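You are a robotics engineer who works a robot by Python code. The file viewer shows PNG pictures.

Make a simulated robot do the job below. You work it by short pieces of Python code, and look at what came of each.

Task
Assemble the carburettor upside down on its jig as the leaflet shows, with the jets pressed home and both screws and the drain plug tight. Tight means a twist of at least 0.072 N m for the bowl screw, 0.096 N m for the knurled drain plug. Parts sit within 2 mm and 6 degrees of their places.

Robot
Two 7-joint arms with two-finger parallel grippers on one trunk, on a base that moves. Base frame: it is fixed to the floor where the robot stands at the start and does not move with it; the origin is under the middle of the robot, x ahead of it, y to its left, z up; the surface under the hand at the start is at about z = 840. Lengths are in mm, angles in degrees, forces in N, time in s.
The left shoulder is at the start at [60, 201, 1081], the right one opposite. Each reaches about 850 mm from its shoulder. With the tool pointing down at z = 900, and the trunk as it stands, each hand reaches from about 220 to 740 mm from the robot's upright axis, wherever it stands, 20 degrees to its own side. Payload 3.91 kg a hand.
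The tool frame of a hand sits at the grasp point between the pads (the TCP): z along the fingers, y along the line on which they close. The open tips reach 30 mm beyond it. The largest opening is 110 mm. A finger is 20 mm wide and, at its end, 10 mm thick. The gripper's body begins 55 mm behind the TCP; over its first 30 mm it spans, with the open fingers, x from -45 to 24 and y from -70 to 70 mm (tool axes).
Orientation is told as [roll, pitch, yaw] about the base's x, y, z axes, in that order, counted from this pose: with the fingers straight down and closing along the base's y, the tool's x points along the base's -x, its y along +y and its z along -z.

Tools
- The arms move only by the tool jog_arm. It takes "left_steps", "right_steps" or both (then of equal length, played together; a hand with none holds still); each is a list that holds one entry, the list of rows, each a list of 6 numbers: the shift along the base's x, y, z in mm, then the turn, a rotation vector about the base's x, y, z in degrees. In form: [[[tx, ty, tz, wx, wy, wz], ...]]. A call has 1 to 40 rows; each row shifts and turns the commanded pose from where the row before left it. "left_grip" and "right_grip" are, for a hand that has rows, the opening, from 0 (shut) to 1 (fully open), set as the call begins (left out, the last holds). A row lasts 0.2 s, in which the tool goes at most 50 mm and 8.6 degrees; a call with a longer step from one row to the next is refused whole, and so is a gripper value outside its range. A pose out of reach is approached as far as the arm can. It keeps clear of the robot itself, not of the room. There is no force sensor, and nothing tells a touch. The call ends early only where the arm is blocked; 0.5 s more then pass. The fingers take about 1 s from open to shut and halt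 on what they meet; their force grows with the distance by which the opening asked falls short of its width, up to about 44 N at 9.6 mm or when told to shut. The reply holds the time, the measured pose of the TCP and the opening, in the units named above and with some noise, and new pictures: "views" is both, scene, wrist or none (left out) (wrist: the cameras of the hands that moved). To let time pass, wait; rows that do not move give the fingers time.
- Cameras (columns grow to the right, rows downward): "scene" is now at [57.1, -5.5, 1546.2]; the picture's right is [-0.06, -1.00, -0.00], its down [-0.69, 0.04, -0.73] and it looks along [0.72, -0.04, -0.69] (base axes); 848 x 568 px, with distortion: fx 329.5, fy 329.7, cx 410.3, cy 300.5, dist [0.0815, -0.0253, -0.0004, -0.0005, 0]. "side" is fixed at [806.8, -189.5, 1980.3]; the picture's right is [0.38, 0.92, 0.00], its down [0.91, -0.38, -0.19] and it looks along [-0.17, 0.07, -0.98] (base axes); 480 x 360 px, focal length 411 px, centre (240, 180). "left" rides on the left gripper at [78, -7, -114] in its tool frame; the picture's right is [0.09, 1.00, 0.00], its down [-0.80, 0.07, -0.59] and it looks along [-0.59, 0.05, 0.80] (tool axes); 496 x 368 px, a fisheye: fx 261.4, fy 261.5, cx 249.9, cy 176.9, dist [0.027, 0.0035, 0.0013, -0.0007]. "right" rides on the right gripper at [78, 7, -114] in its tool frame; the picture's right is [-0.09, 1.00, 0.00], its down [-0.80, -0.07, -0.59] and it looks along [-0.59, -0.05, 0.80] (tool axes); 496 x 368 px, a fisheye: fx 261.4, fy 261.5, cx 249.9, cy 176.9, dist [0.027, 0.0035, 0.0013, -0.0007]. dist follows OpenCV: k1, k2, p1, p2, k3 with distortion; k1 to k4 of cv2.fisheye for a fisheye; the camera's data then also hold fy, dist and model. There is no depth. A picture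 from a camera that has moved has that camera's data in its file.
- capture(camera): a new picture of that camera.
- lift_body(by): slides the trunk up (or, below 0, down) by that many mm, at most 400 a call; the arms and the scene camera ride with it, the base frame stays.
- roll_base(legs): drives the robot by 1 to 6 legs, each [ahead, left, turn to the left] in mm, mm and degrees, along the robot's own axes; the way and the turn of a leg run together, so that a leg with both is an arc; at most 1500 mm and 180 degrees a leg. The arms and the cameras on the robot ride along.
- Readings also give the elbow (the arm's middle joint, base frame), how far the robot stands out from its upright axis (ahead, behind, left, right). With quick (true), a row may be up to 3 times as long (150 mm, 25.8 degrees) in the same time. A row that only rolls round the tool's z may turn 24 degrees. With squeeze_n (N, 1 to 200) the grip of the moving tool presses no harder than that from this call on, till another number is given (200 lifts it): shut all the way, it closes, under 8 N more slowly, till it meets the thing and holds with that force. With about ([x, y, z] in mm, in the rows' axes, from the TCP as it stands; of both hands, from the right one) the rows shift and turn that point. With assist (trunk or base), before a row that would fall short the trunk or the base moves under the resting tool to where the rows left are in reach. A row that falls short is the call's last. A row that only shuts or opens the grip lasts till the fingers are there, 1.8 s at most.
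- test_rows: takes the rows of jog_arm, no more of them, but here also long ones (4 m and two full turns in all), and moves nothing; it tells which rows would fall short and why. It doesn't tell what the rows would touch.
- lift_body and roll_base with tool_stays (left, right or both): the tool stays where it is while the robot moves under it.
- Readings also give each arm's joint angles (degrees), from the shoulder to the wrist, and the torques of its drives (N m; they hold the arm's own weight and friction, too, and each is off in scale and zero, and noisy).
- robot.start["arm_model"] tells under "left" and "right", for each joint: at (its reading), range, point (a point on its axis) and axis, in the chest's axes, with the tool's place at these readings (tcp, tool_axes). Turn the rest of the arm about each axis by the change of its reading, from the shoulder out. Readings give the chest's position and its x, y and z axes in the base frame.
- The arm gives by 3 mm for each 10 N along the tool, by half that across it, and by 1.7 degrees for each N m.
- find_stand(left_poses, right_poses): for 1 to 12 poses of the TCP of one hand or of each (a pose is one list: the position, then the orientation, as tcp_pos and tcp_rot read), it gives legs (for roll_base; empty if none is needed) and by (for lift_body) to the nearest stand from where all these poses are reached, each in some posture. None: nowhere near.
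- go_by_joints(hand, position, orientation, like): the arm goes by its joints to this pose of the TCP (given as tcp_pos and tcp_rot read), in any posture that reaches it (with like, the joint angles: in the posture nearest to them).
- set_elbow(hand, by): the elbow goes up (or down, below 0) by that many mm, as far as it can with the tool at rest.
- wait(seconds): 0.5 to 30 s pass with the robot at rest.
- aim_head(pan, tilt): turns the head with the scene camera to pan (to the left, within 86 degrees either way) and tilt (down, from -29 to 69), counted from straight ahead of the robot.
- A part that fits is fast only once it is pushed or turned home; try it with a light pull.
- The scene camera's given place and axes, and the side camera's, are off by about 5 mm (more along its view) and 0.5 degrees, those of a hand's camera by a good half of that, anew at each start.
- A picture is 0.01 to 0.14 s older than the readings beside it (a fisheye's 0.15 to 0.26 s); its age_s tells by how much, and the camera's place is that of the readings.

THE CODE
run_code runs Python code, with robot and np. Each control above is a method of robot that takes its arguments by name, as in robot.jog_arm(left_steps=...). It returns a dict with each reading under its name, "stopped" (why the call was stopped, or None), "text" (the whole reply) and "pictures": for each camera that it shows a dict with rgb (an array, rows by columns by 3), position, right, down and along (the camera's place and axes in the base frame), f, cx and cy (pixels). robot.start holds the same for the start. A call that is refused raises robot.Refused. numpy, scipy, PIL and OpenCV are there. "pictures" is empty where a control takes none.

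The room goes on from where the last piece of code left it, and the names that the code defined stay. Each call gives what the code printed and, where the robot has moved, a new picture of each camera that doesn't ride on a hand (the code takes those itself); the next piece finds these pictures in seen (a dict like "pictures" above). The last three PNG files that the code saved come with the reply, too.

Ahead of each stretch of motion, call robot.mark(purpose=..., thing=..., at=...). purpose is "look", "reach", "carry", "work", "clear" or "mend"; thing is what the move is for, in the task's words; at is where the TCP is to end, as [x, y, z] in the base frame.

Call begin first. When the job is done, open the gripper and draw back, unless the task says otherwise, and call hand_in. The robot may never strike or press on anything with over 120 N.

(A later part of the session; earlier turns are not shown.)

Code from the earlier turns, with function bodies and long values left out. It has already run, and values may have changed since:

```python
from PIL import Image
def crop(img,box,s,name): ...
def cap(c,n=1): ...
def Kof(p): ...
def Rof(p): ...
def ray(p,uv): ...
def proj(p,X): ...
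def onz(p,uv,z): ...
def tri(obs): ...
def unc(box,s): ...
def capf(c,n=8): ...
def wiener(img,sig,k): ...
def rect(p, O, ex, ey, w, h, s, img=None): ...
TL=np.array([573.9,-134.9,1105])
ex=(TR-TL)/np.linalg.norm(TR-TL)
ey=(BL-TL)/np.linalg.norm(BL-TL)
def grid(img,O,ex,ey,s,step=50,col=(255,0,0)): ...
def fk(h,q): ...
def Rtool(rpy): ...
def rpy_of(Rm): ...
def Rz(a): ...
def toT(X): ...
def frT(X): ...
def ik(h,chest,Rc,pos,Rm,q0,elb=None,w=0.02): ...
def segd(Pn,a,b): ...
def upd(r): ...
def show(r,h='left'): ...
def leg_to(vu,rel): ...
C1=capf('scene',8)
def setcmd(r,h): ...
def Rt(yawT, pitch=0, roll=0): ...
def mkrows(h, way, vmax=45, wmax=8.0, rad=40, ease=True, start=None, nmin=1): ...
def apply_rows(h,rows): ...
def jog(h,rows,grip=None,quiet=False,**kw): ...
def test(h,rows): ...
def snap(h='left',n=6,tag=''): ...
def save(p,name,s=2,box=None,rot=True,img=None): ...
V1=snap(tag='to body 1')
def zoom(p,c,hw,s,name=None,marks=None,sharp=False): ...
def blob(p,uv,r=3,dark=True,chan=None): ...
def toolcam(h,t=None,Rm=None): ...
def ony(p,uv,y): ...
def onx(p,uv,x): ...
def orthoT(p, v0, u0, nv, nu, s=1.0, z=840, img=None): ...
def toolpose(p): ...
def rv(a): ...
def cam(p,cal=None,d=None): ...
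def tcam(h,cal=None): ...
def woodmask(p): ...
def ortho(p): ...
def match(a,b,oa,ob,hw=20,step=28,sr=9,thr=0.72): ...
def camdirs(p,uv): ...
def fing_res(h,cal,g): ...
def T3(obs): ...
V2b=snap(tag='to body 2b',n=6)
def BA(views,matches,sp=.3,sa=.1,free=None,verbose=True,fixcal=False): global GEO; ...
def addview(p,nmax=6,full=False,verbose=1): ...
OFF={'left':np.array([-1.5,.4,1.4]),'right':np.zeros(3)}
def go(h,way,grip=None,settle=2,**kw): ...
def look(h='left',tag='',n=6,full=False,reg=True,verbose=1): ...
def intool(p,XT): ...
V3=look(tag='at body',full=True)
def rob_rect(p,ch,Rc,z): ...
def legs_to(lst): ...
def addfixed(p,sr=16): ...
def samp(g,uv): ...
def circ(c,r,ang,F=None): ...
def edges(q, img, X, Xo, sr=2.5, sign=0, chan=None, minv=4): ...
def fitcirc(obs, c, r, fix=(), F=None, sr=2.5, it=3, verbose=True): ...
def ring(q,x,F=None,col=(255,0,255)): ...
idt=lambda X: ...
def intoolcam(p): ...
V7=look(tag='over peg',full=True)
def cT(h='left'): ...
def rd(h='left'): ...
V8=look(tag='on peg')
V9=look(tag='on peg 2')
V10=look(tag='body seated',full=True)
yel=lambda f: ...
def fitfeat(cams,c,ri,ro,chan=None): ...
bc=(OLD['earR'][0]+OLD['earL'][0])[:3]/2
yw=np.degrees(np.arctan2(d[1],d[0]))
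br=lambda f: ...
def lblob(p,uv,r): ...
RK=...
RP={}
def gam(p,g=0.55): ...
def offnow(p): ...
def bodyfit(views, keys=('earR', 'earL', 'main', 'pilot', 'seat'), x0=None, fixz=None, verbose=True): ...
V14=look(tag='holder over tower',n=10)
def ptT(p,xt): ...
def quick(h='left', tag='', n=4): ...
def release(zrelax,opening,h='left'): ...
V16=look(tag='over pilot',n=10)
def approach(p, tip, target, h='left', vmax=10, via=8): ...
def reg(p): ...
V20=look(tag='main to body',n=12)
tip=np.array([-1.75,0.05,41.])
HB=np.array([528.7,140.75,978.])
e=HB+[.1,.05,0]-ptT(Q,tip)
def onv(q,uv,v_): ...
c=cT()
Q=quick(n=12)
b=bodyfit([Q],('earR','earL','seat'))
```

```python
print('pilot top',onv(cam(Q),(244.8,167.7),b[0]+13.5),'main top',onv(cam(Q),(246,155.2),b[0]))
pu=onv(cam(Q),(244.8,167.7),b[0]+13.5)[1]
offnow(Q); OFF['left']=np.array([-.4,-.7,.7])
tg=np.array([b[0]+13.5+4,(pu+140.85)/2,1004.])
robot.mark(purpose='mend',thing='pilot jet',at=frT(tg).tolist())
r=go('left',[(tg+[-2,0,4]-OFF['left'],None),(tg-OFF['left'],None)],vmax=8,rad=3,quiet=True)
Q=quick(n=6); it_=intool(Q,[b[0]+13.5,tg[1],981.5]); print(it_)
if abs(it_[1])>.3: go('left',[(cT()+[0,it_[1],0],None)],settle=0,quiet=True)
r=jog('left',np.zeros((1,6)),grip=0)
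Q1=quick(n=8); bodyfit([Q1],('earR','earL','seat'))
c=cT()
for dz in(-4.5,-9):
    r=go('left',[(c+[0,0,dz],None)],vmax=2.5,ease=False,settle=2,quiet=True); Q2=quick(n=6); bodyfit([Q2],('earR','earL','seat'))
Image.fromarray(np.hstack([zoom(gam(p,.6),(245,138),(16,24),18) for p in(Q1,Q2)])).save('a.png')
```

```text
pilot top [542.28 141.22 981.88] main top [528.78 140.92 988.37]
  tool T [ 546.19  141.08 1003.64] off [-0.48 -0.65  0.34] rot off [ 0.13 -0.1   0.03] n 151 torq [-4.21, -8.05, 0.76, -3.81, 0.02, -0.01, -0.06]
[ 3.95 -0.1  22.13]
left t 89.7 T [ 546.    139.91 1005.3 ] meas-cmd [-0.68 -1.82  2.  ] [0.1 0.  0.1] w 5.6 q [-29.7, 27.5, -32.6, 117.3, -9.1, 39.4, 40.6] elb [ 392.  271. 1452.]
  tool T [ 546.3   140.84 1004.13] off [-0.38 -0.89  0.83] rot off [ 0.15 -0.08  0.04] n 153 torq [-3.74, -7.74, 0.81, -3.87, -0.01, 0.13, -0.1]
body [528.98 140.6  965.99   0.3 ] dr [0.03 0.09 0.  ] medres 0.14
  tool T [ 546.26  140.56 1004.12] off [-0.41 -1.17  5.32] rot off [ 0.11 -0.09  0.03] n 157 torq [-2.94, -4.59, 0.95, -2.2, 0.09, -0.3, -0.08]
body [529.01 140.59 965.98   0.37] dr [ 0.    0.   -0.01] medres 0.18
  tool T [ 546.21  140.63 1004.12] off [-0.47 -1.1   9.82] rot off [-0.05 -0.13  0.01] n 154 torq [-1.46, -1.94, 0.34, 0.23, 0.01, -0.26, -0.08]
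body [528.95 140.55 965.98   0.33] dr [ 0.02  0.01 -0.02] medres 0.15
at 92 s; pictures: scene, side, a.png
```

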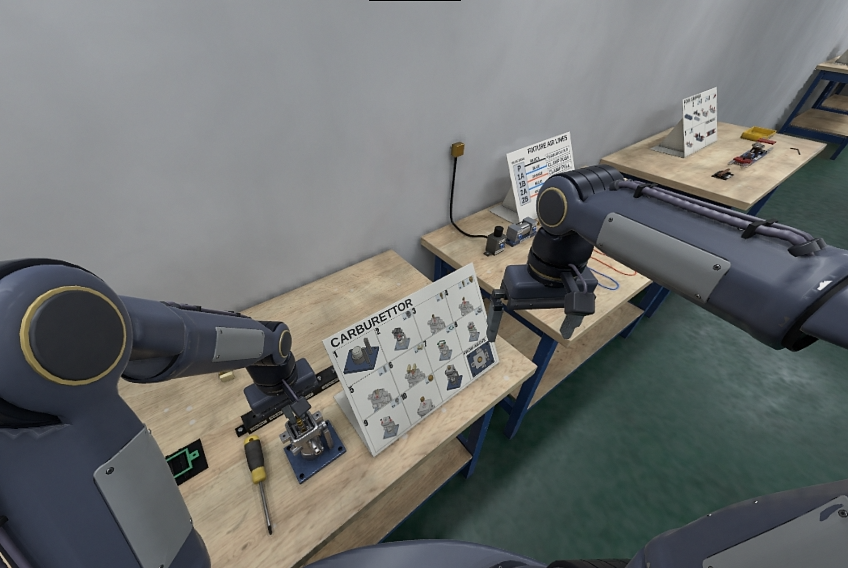

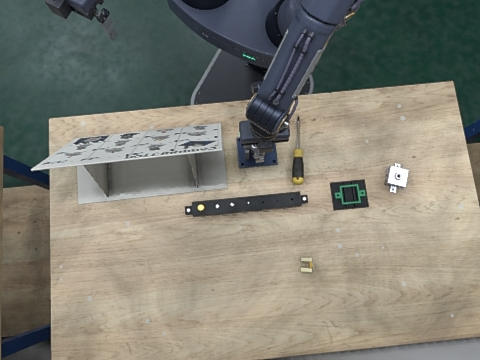

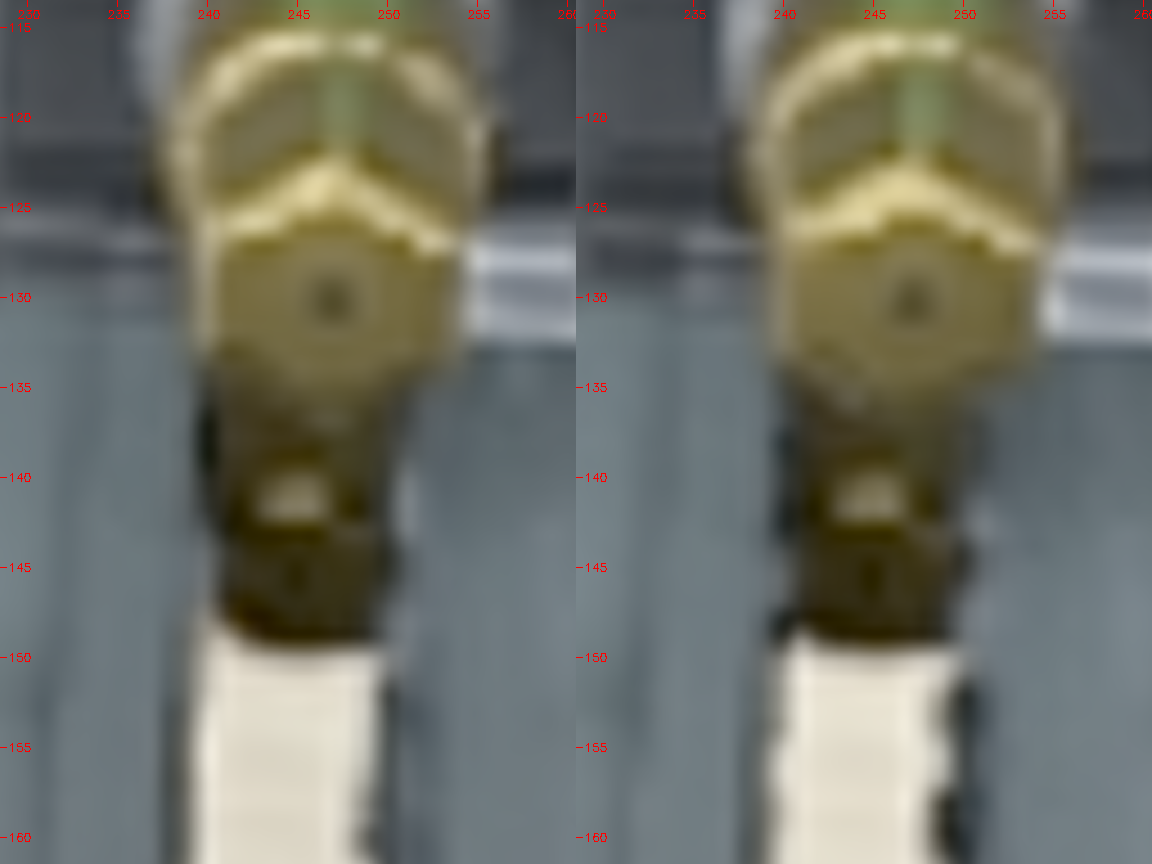

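```python
print(onv(cam(Q2),(245,145.5),542.45),onv(cam(Q2),(247.1,130.2),528.95))
r=go('left',[([c[0],c[1],1006],None)],vmax=5,ease=False,settle=3,quiet=True); Q3=quick(n=8); bodyfit([Q3],('earR','earL','seat'))
Image.fromarray(np.hstack([zoom(gam(p,.6),(245,138),(16,24),18) for p in(Q2,Q3)])).save('a.png')
```

```text
[542.45 140.62 980.92] [528.95 140.77 987.6 ]
  tool T [ 545.84  141.41 1006.11] off [-0.83 -0.32  0.11] rot off [ 0.05 -0.21  0.05] n 155 torq [-4.09, -7.67, 0.99, -4.36, 0.03, 0.2, -0.08]
body [528.65 141.39 967.96   0.43] dr [0.05 0.   0.01] medres 0.14
at 93 s; pictures: scene, side, a.png
```

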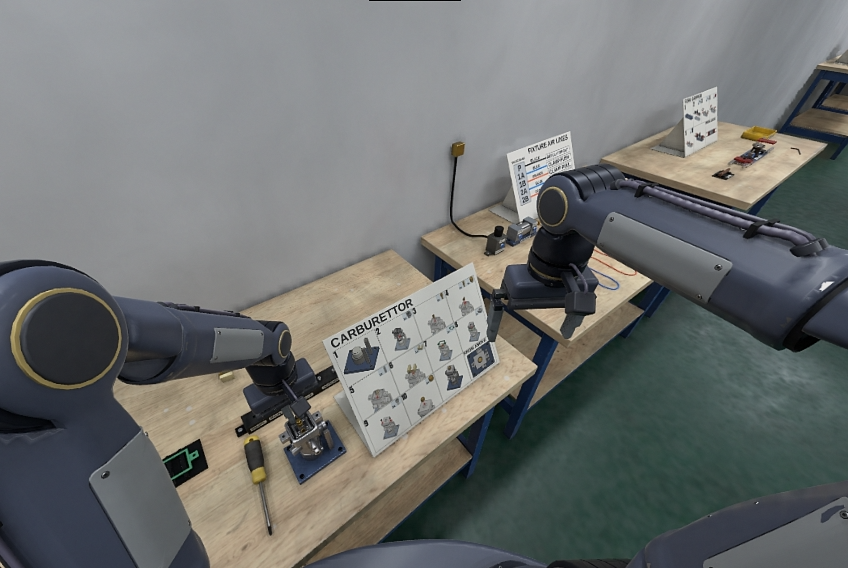

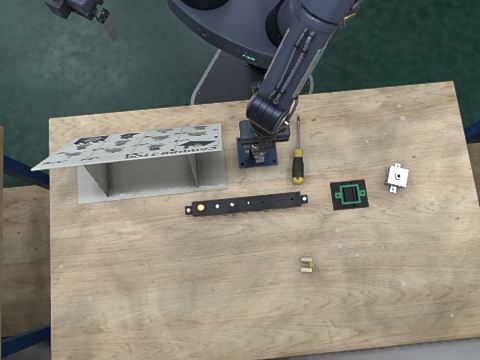

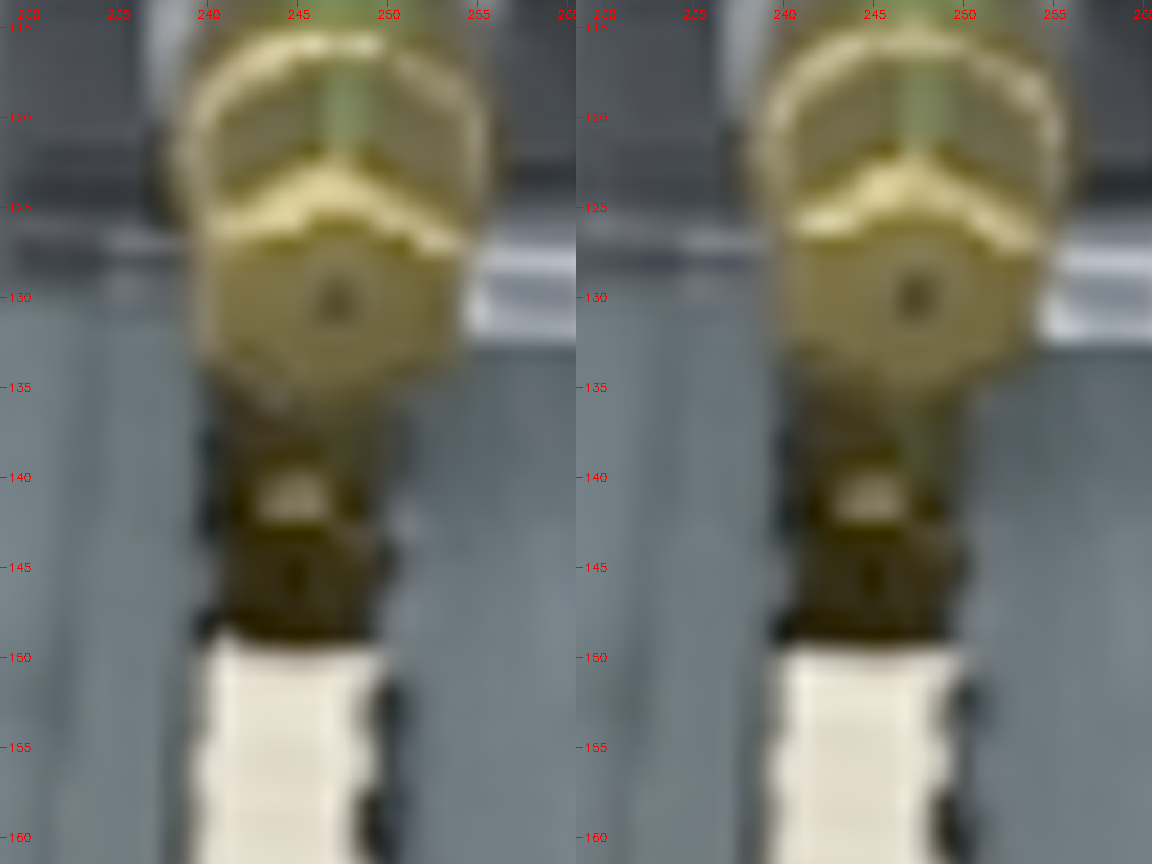

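```python
r=go('left',[([c[0],c[1]-.3,1001.8],None)],vmax=3,ease=False,settle=0,quiet=True)
robot.mark(purpose='clear',thing='pilot jet',at=frT([556,141,1036]).tolist())
jog('left',np.zeros((1,6)),grip=15,quiet=True)
r=go('left',[([c[0],c[1],1028],None),([560,141,1036],None)],vmax=25,rad=10,quiet=True)
V21=look(tag='jets in',n=8); BJ=bodyfit([V21],('earR','earL','seat'),fixz=965.9)
j=RP['valve']; tg=np.array([j[0]-6,j[1],900.5]); OFF['left']=np.array([-.4,-.4,.7])
robot.mark(purpose='reach',thing='valve needle',at=frT(tg).tolist())
r=go('left',[([650,135,1022],None),([tg[0],tg[1]+3,965],None),(tg+[0,0,18]-OFF['left'],None)],rad=40,quiet=False)
V22=look(tag='over needle',n=12); q=cam(V22)
zoom(gam(V22,.7),(245,135),(25,20),18,'b.png',[proj(q,frT(j))]); save(V22,'a.png')
zoom(gam(V22,.7),(135,130),(70,22),10,'c.png')
```

```text
matches [84, 68, 65, 64, 60, 70, 80]
  view jets in dT [ 0.14 -1.06 -1.87] [-0.14 -0.11 -0.03] sd [0.06 0.06 0.05 0.01 0.01 0.01]
median res 0.33
tool T [ 559.29  141.38 1036.12] (read [ 559.16  142.43 1038.  ] ) off [-0.71  0.38  0.12] rot off [ 0.1  -0.16  0.09]
body [529.06 141.08 965.9    0.41] dr [0.11 0.12 0.08] medres 0.14
left t 97.1 T [673.1   95.73 921.1 ] meas-cmd [-0.3 -0.3  3.3] [-0.1 -0.1  0.1] w 14.3 q [-11.7, 51.1, -25.6, 89.1, -0.6, 40.7, 29.1] elb [ 494.  198. 1363.]
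matches [35, 22, 18, 13, 44, 35, 52]
  view over needle dT [-0.39  0.58 -0.75] [ 0.11 -0.02 -0.04] sd [0.04 0.05 0.05 0.01 0.03 0.01]
median res 0.46
tool T [672.68  95.85 918.8 ] (read [673.07  95.28 919.54] ) off [-0.72 -0.18  1.  ] rot off [ 0.01 -0.14  0.04]
at 97 s; pictures: scene, side, b.png, a.png, c.png
```

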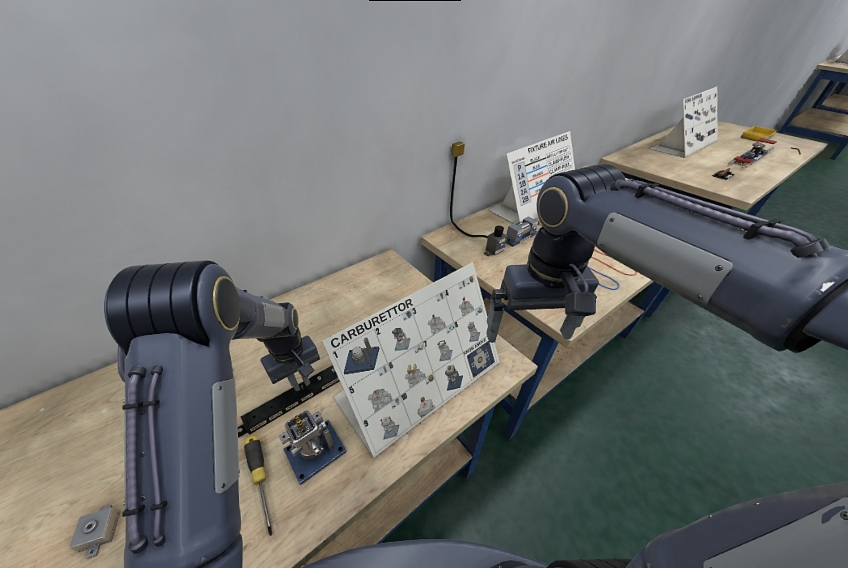

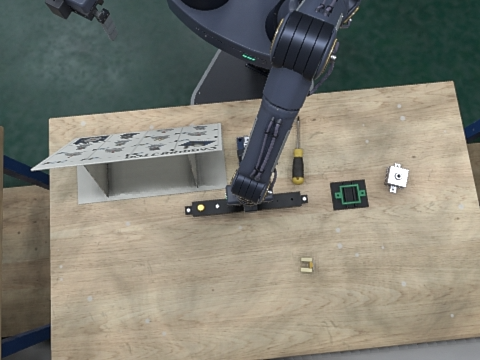

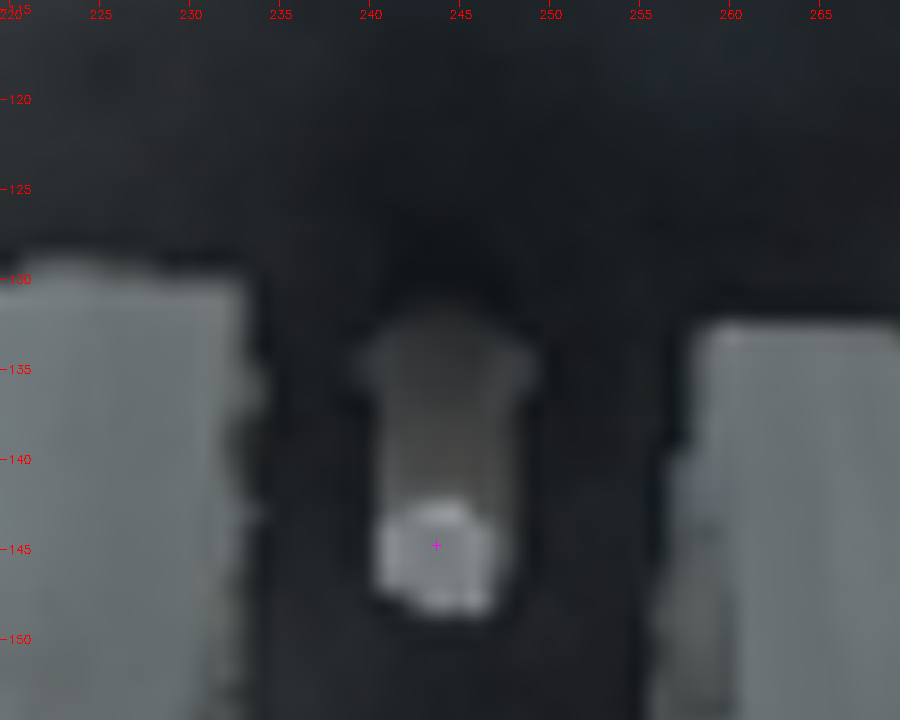

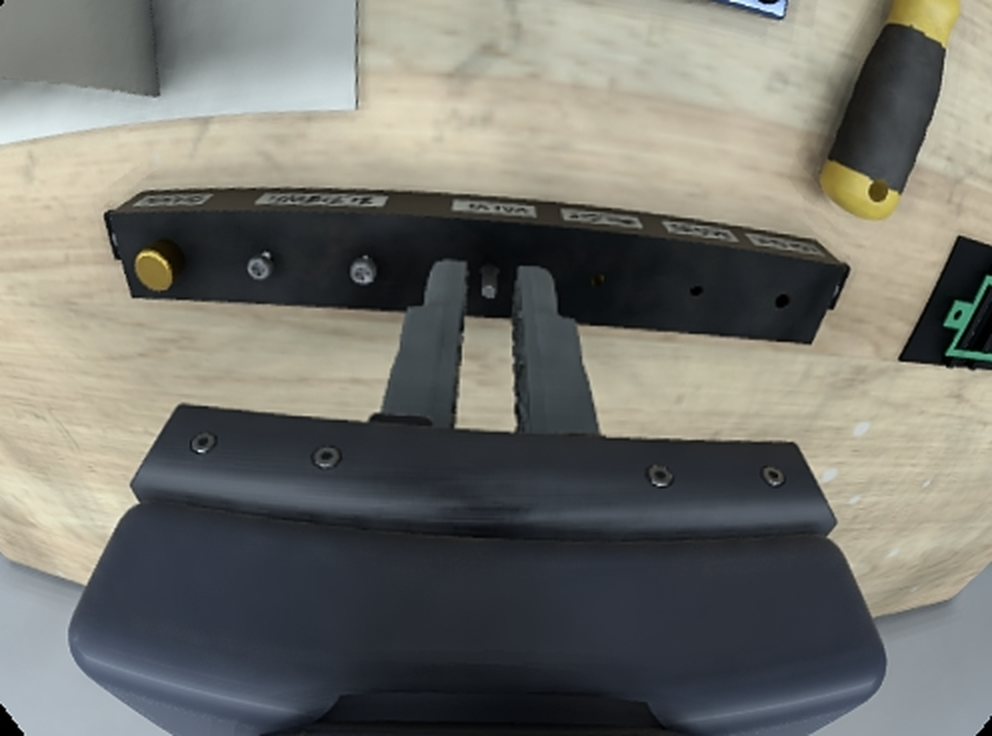

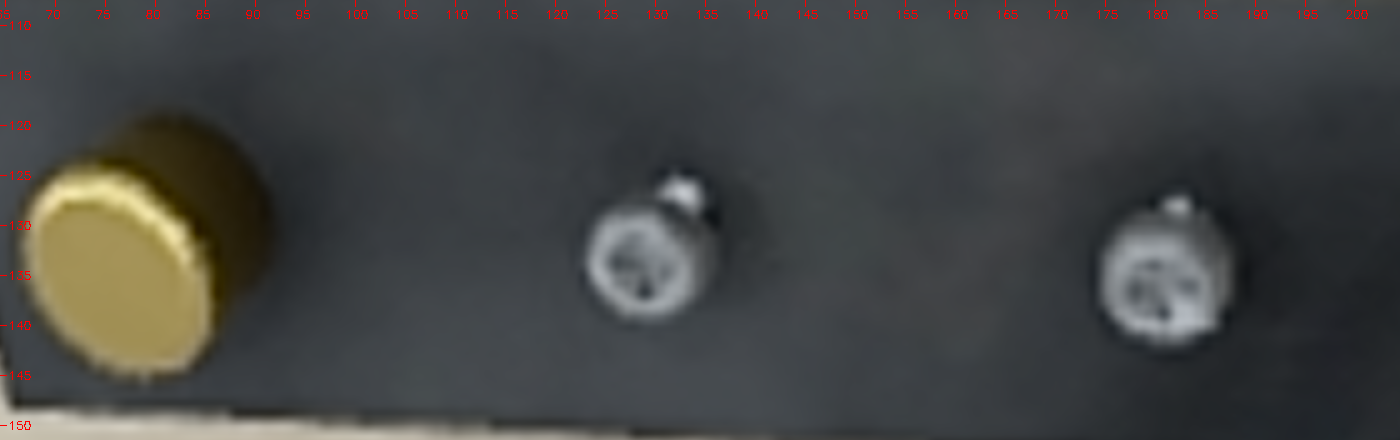

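```python
nj=T3(RK['valve']+[(V22,(243.7,145.5)),(V16,(183.6,130.8))]); print(nj); nj=nj[0]
OFF['left']=np.array([-.5,-.4,1.0])
tg=np.array([nj[0]-6,nj[1],900.5])
r=go('left',[(tg+[0,0,12]-OFF['left'],None),(tg-OFF['left'],None)],vmax=12,rad=5,quiet=True)
Q=quick(n=6); it_=intool(Q,nj); print('in tool',it_)
assert abs(it_[1])<.8 and -6.9<it_[0]<-5.2
r=jog('left',np.zeros((1,6)),grip=0)
G4=quick(tag='needle gripped',n=8); nt=intool(G4,nj); print(nt)
robot.mark(purpose='carry',thing='valve needle',at=frT([512,141,1000]).tolist())
c=cT()
r=go('left',[(c+[0,0,18],None)],vmax=9,settle=0,ease=False,quiet=True)
r=go('left',[(c+[0,3,60],None),([650,138,1035],None),([560,141,1050],None),([514,141.3,1042],None)],vmax=40,rad=40,quiet=True)
V23=look(tag='needle to body',n=12)
Image.fromarray(np.hstack([zoom(gam(G4,.6),(245,145),(14,26),18,None,[proj(cam(G4),frT(nj))]),zoom(gam(V23,.7),(245,145),(14,26),18)])).save('a.png'); save(V23,'b.png')
```

```text
(array([679.08,  95.63, 877.07]), array([ 0.04,  0.11,  0.08,  0.29, -0.01,  0.15, -0.07, -0.03, -0.24, -0.29,  0.04, -0.48,  0.14, -0.26]))
  tool T [673.14  96.8  901.03] off [-0.44  0.77  1.53] rot off [ 0.03 -0.16  0.05] n 76 torq [-6.5, -14.89, 0.44, -3.76, 0.06, -0.04, -0.08]
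in tool [-5.87 -1.18 23.98]
Traceback (most recent call last):
  File "code58", line 7, in <module>
    assert abs(it_[1])<.8 and -6.9<it_[0]<-5.2
           ^^^^^^^^^^^^^^^^^^^^^^^^^^^^^^^^^^^
AssertionError
at 98 s; pictures: scene, side
```

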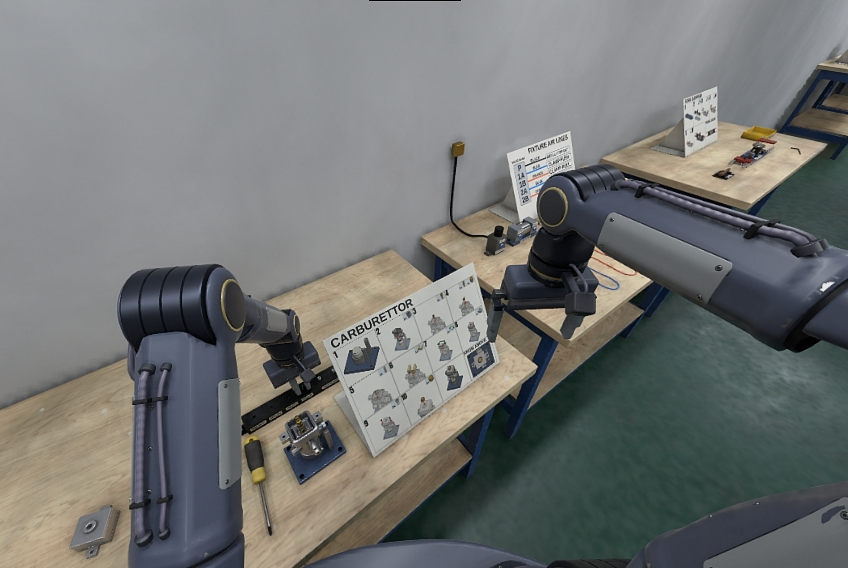

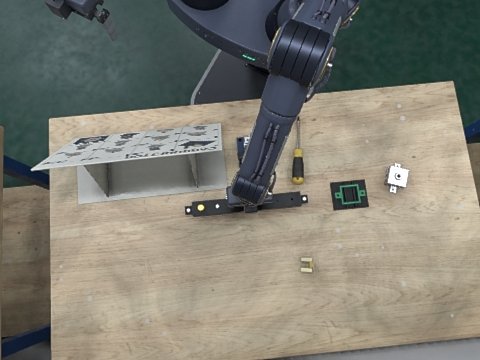

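```python
r=go('left',[(cT()+[0,-.8,0],None)],settle=3,quiet=True)
Q=quick(n=6); it_=intool(Q,nj); print('in tool',it_)
assert abs(it_[1])<.8 and -6.9<it_[0]<-5.2
r=jog('left',np.zeros((1,6)),grip=0)
G4=quick(tag='needle gripped',n=8); nt=intool(G4,nj); print(nt)
robot.mark(purpose='carry',thing='valve needle',at=frT([512,141,1000]).tolist())
c=cT()
r=go('left',[(c+[0,0,18],None)],vmax=9,settle=0,ease=False,quiet=True)
r=go('left',[(c+[0,3,60],None),([650,138,1035],None),([560,141,1050],None),([514,141.3,1042],None)],vmax=40,rad=40,quiet=True,settle=3)
V23=look(tag='needle to body',n=12)
Image.fromarray(np.hstack([zoom(gam(G4,.6),(245,145),(14,26),18,None,[proj(cam(G4),frT(nj))]),zoom(gam(V23,.7),(245,145),(14,26),18)])).save('a.png'); save(V23,'b.png')
```

```text
tool T [673.25  95.02 900.46] off [-0.33 -0.21  0.96] rot off [-0.02 -0.2   0.04] n 74 torq [-6.12, -14.42, 0.38, -4.01, 0.04, 0.0, -0.09]
in tool [-5.74  0.62 23.42]
left t 99.7 T [673.33  96.01 901.5 ] meas-cmd [-0.25  0.78  2.  ] [ 0.  -0.1  0.1] w 3.1 q [-10.6, 53.4, -25.1, 88.6, -0.3, 38.8, 28.9] elb [ 500.  191. 1351.]
  tool T [673.21  95.1  900.86] off [-0.37 -0.14  1.36] rot off [ 0.03 -0.16  0.05] n 74 torq [-6.13, -13.97, 0.61, -3.77, 0.09, -0.04, -0.07]
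[-5.81  0.52 23.81]
matches [61, 56, 61, 47, 46, 58, 74]
  view needle to body dT [ 0.63  0.97 -2.25] [-0.07  0.01  0.07] sd [0.09 0.09 0.15 0.02 0.02 0.01]
median res 0.42
tool T [ 513.58  141.86 1041.75] (read [ 512.95  140.89 1044.  ] ) off [-0.42  0.56 -0.25] rot off [ 0.02 -0.2   0.04]
at 103 s; pictures: scene, side, a.png, b.png
```

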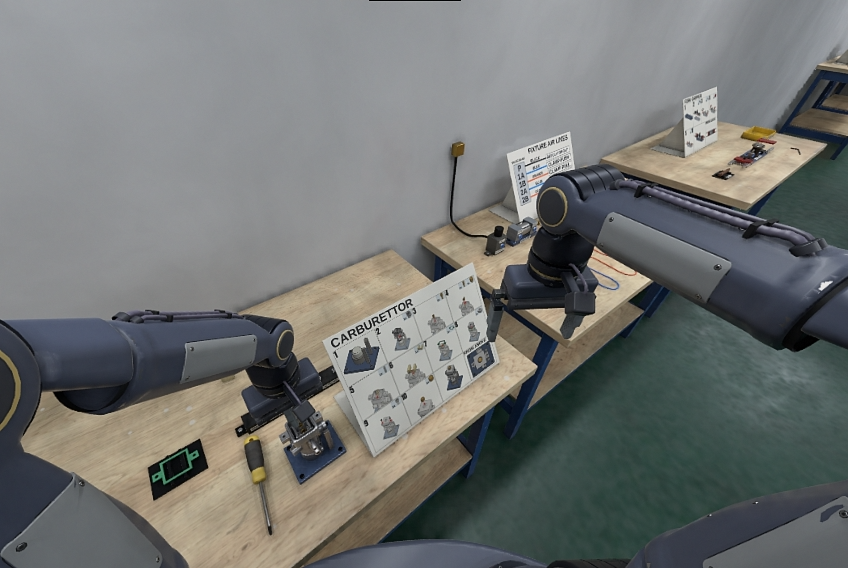

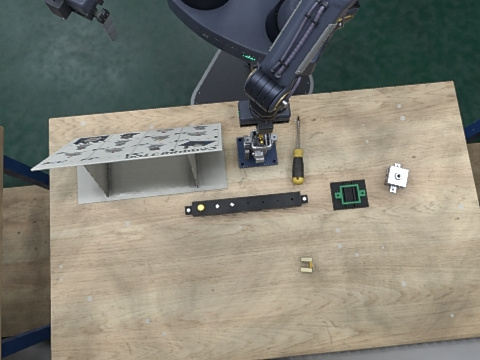

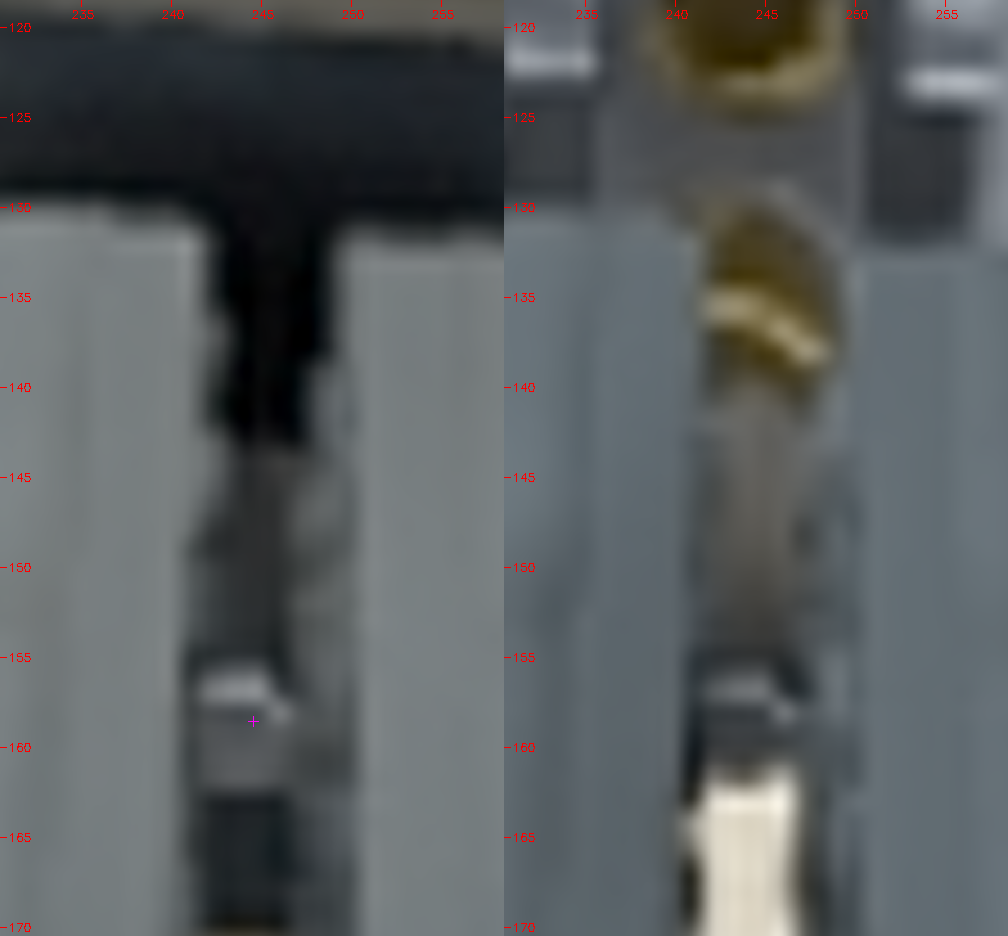

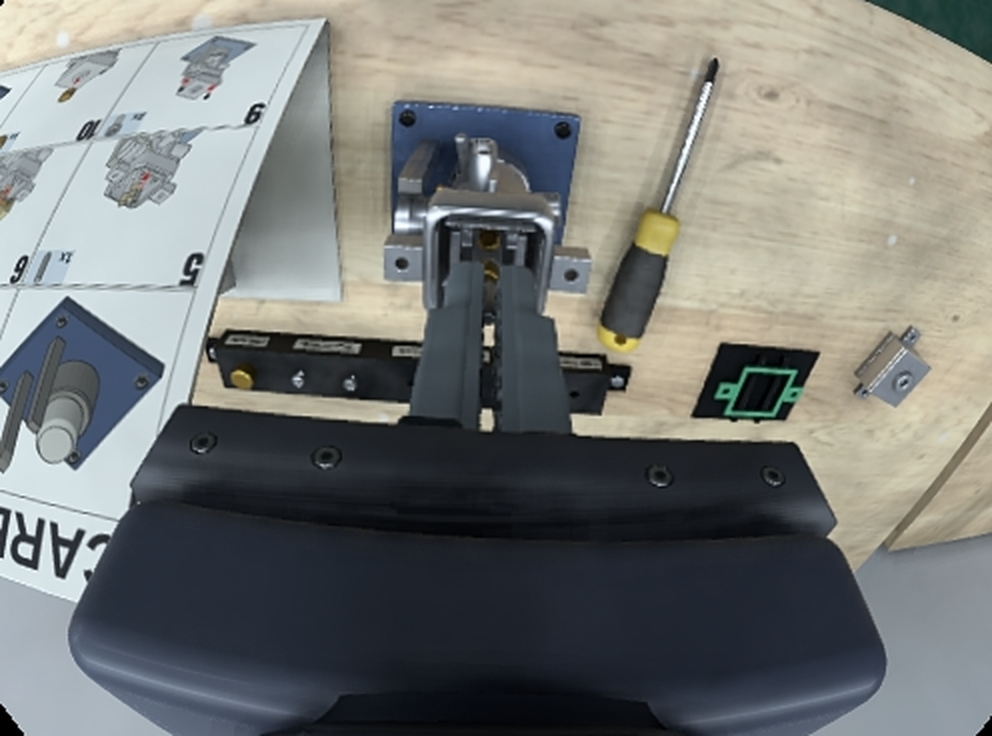

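```python
tc=tcam('left'); print(onx(tc,(244.5,139.5),-3.5),onz(tc,(243.8,159.4),23.3))
ims=[]
for p in(V20,V10,V21,V14,V23,V9):
    q=cam(p); c0=proj(q,frT([514,141,962]))[0]; ims.append(zoom(gam(p,.8),c0,(30,20),8))
Image.fromarray(np.vstack([np.hstack(ims[:3]),np.hstack(ims[3:])])).save('a.png')
def bodyortho(p,z,s=8,hw=28): return orthoT(cam(gam(p,.8)),BJ[0]+hw,BJ[1]+hw,2*hw,2*hw,s,z)
Image.fromarray(np.vstack([np.hstack([bodyortho(p,z) for p in(V20,V10,V9)]) for z in(965.9,961)])).save('b.png')
```

```text
[-3.5   0.03 44.5 ] [-6.11  0.05 23.3 ]
at 103 s; pictures: a.png, b.png
```

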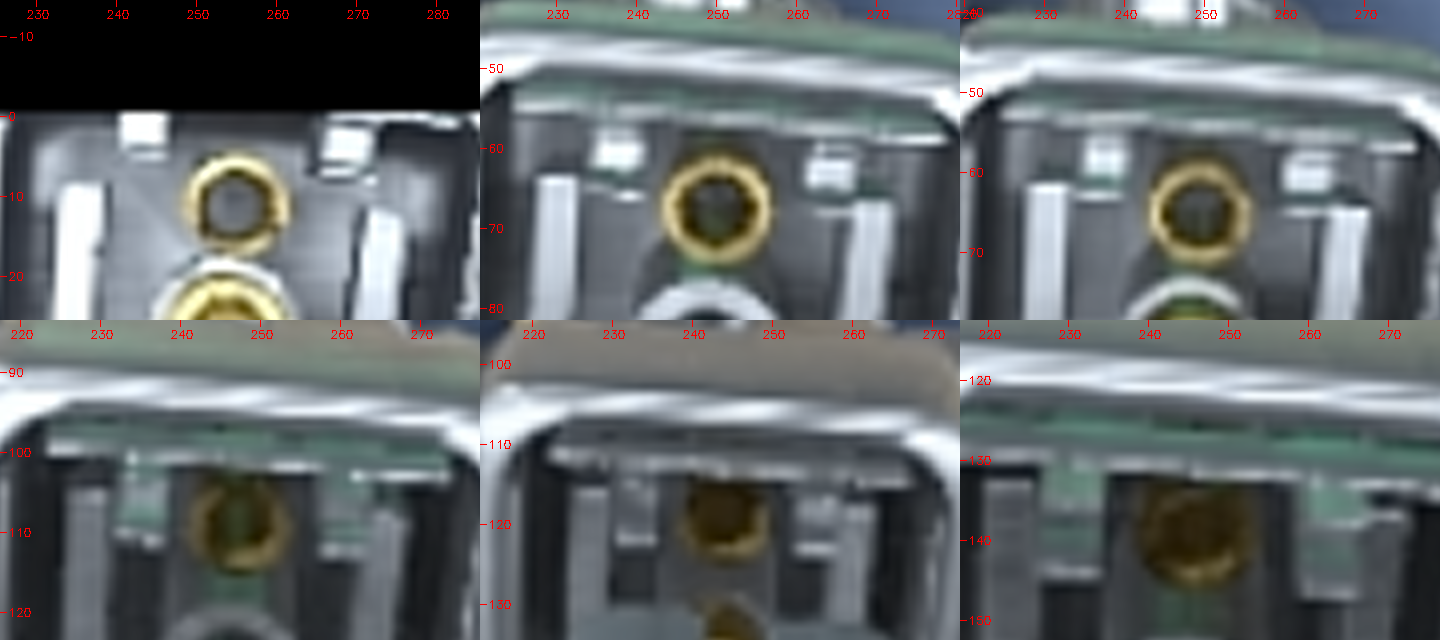

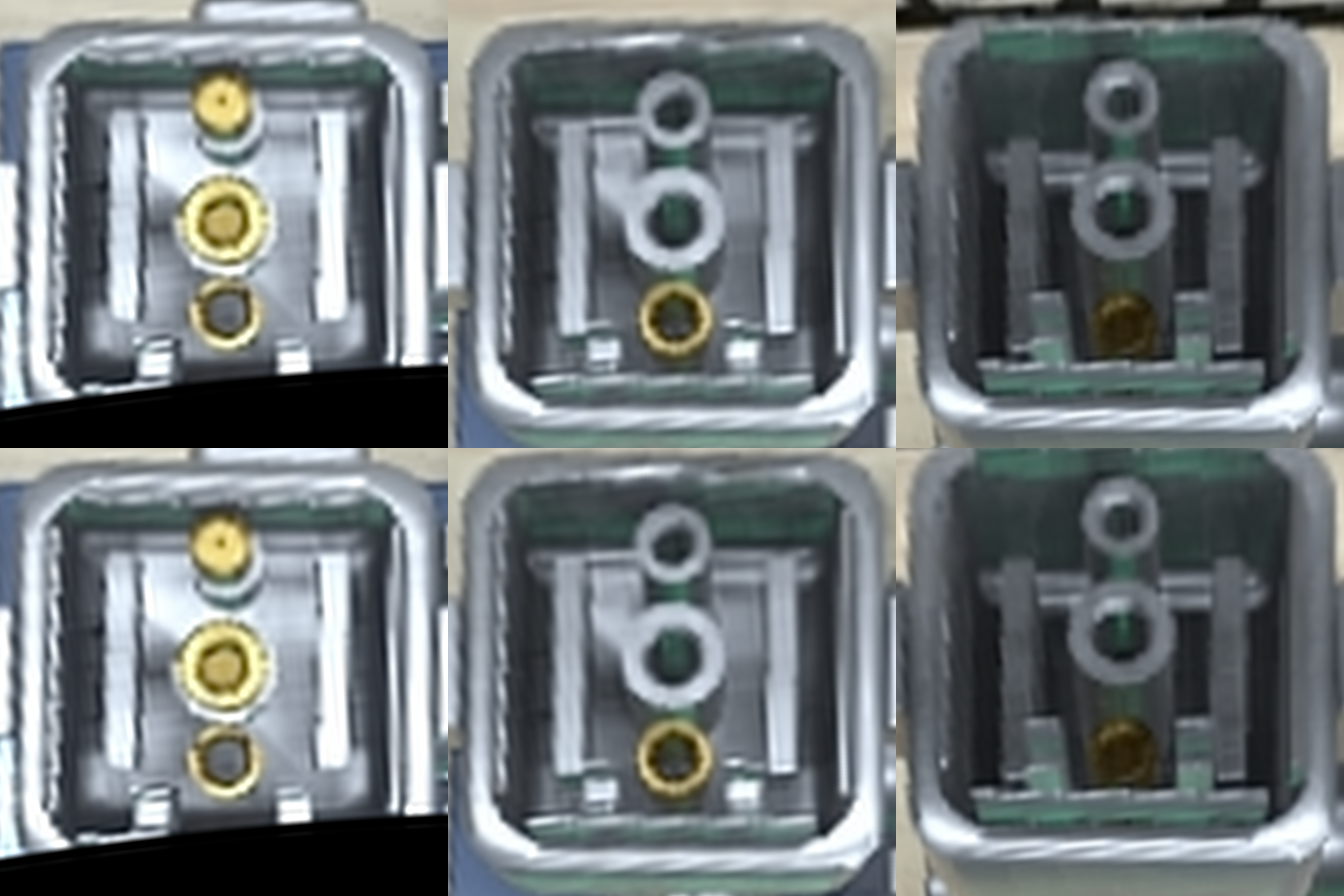

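```python
print('far prong',T3([(V20,(243.2,5.0)),(V10,(237.8,65.9)),(V14,(235,111)),(V9,(233,143.9)),(V23,(232.8,122.3))]))
print('far prong L',T3([(V20,(268.5,7.5)),(V10,(264,67.8)),(V14,(260.3,112.3)),(V9,(262.5,146.4)),(V23,(255.3,123.2))]))
print('bar end R',T3([(V10,(224.8,54.8)),(V14,(223.6,99.7)),(V9,(214.7,128.6)),(V23,(222.2,111.3))]))
print('bar end L',T3([(V10,(279,59)),(V14,(273.7,102.9)),(V9,(279,133.5))]))
print('rib near R',T3([(V20,(235.7,8.3)),(V10,(230.2,63.3)),(V14,(228.5,104.5)),(V9,(222.5,132.4)),(V23,(227.5,115.5))]))
print('slot bottom',T3([(V20,(243.2,1.0)),(V10,(237.7,60.6)),(V21,(237.5,58.5))]))
print('rib far',T3([(V20,(233,45)),(V10,(228.2,100.5)),(V9,(220.8,172))]))
```

```text
far prong (array([514.44, 132.82, 975.86]), array([ 0.35,  0.14,  0.21, -0.14,  0.73,  0.35, -1.89,  0.29,  0.18, -0.51]))
far prong L (array([514.37, 149.12, 975.25]), array([ 0.32, -0.05,  0.23, -0.03,  0.02,  0.58,  0.08, -0.43, -0.53, -0.15]))
bar end R (array([509.01, 123.87, 970.04]), array([ 0.06, -0.1 , -0.29,  0.06,  0.62, -0.02, -0.22,  0.04]))
bar end L (array([508.5 , 157.76, 970.4 ]), array([-0.65, -0.2 ,  0.03,  0.44,  0.75, -0.32]))
rib near R (array([516.9 , 127.16, 958.37]), array([-0.1 , -0.08,  0.2 ,  0.05,  0.22,  0.35,  0.43,  0.04, -0.59, -0.33]))
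slot bottom (array([511.66, 132.39, 974.1 ]), array([ 0.09,  0.02,  0.07,  0.25, -0.15, -0.25]))
rib far (array([544.12, 127.19, 959.52]), array([-0.22, -0.11, -0.22,  0.12,  0.51, -0.02]))
at 103 s; pictures: none, as the robot has not moved
```

```python
ims=[]
for p in(V23,V7,V14,V8):
    ims.append(rect(cam(p),TL+frT([-3,4,-3])+55*ex+112*ey,ex,ey,70,45,10))
Image.fromarray(np.vstack([np.hstack(ims[:2]),np.hstack(ims[2:])])).save('a.png')
ims=[]
for p in(V20,V10,V21,V14,V23,V9,V3,V2b):
    q=cam(p)
    X=frT([513,149.2,972]) if p not in(V3,V2b) else frT(bc+Rz(yw-90)@[-16,8.4,6])
    c0=proj(q,X)[0]; ims.append(zoom(gam(p,.8),c0,(9,12),20))
Image.fromarray(np.vstack([np.hstack(ims[:4]),np.hstack(ims[4:])])).save('b.png')
zoom(gam(V1,.8),(328,78),(22,18),24,'c.png')
```

```text
Traceback (most recent call last):
  File "code62", line 9, in <module>
    X=frT([513,149.2,972]) if p not in(V3,V2b) else frT(bc+Rz(yw-90)@[-16,8.4,6])
                              ^^^^^^^^^^^^^^^^
ValueError: The truth value of an array with more than one element is ambiguous. Use a.any() or a.all()
at 103 s; pictures: a.png
```

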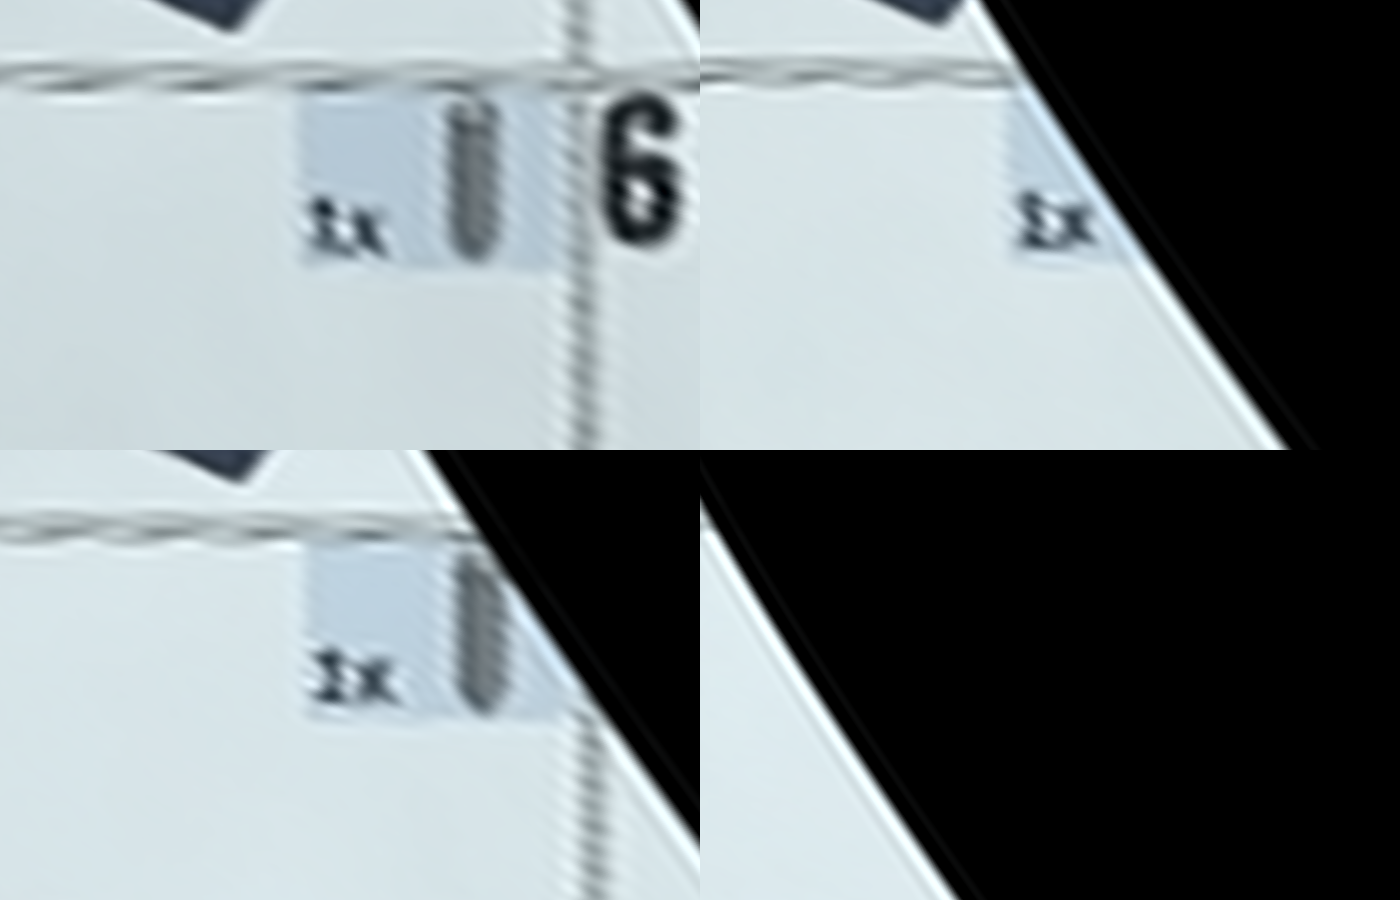

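```python
ims=[]
for k,p in enumerate((V20,V10,V21,V14,V23,V9,V3,V2b)):
    q=cam(p)
    X=frT([513,149.2,972]) if k<6 else frT(bc+Rz(yw-90)@[-16,8.4,6])
    c0=proj(q,X)[0]; ims.append(zoom(gam(p,.8),c0,(9,12),20))
Image.fromarray(np.vstack([np.hstack(ims[:4]),np.hstack(ims[4:])])).save('b.png')
zoom(gam(V1,.8),(328,78),(22,18),24,'c.png')
zoom(gam(C1,.8),(17,454),(17,16),26,'a.png')
```

```text
at 103 s; pictures: b.png, c.png, a.png
```

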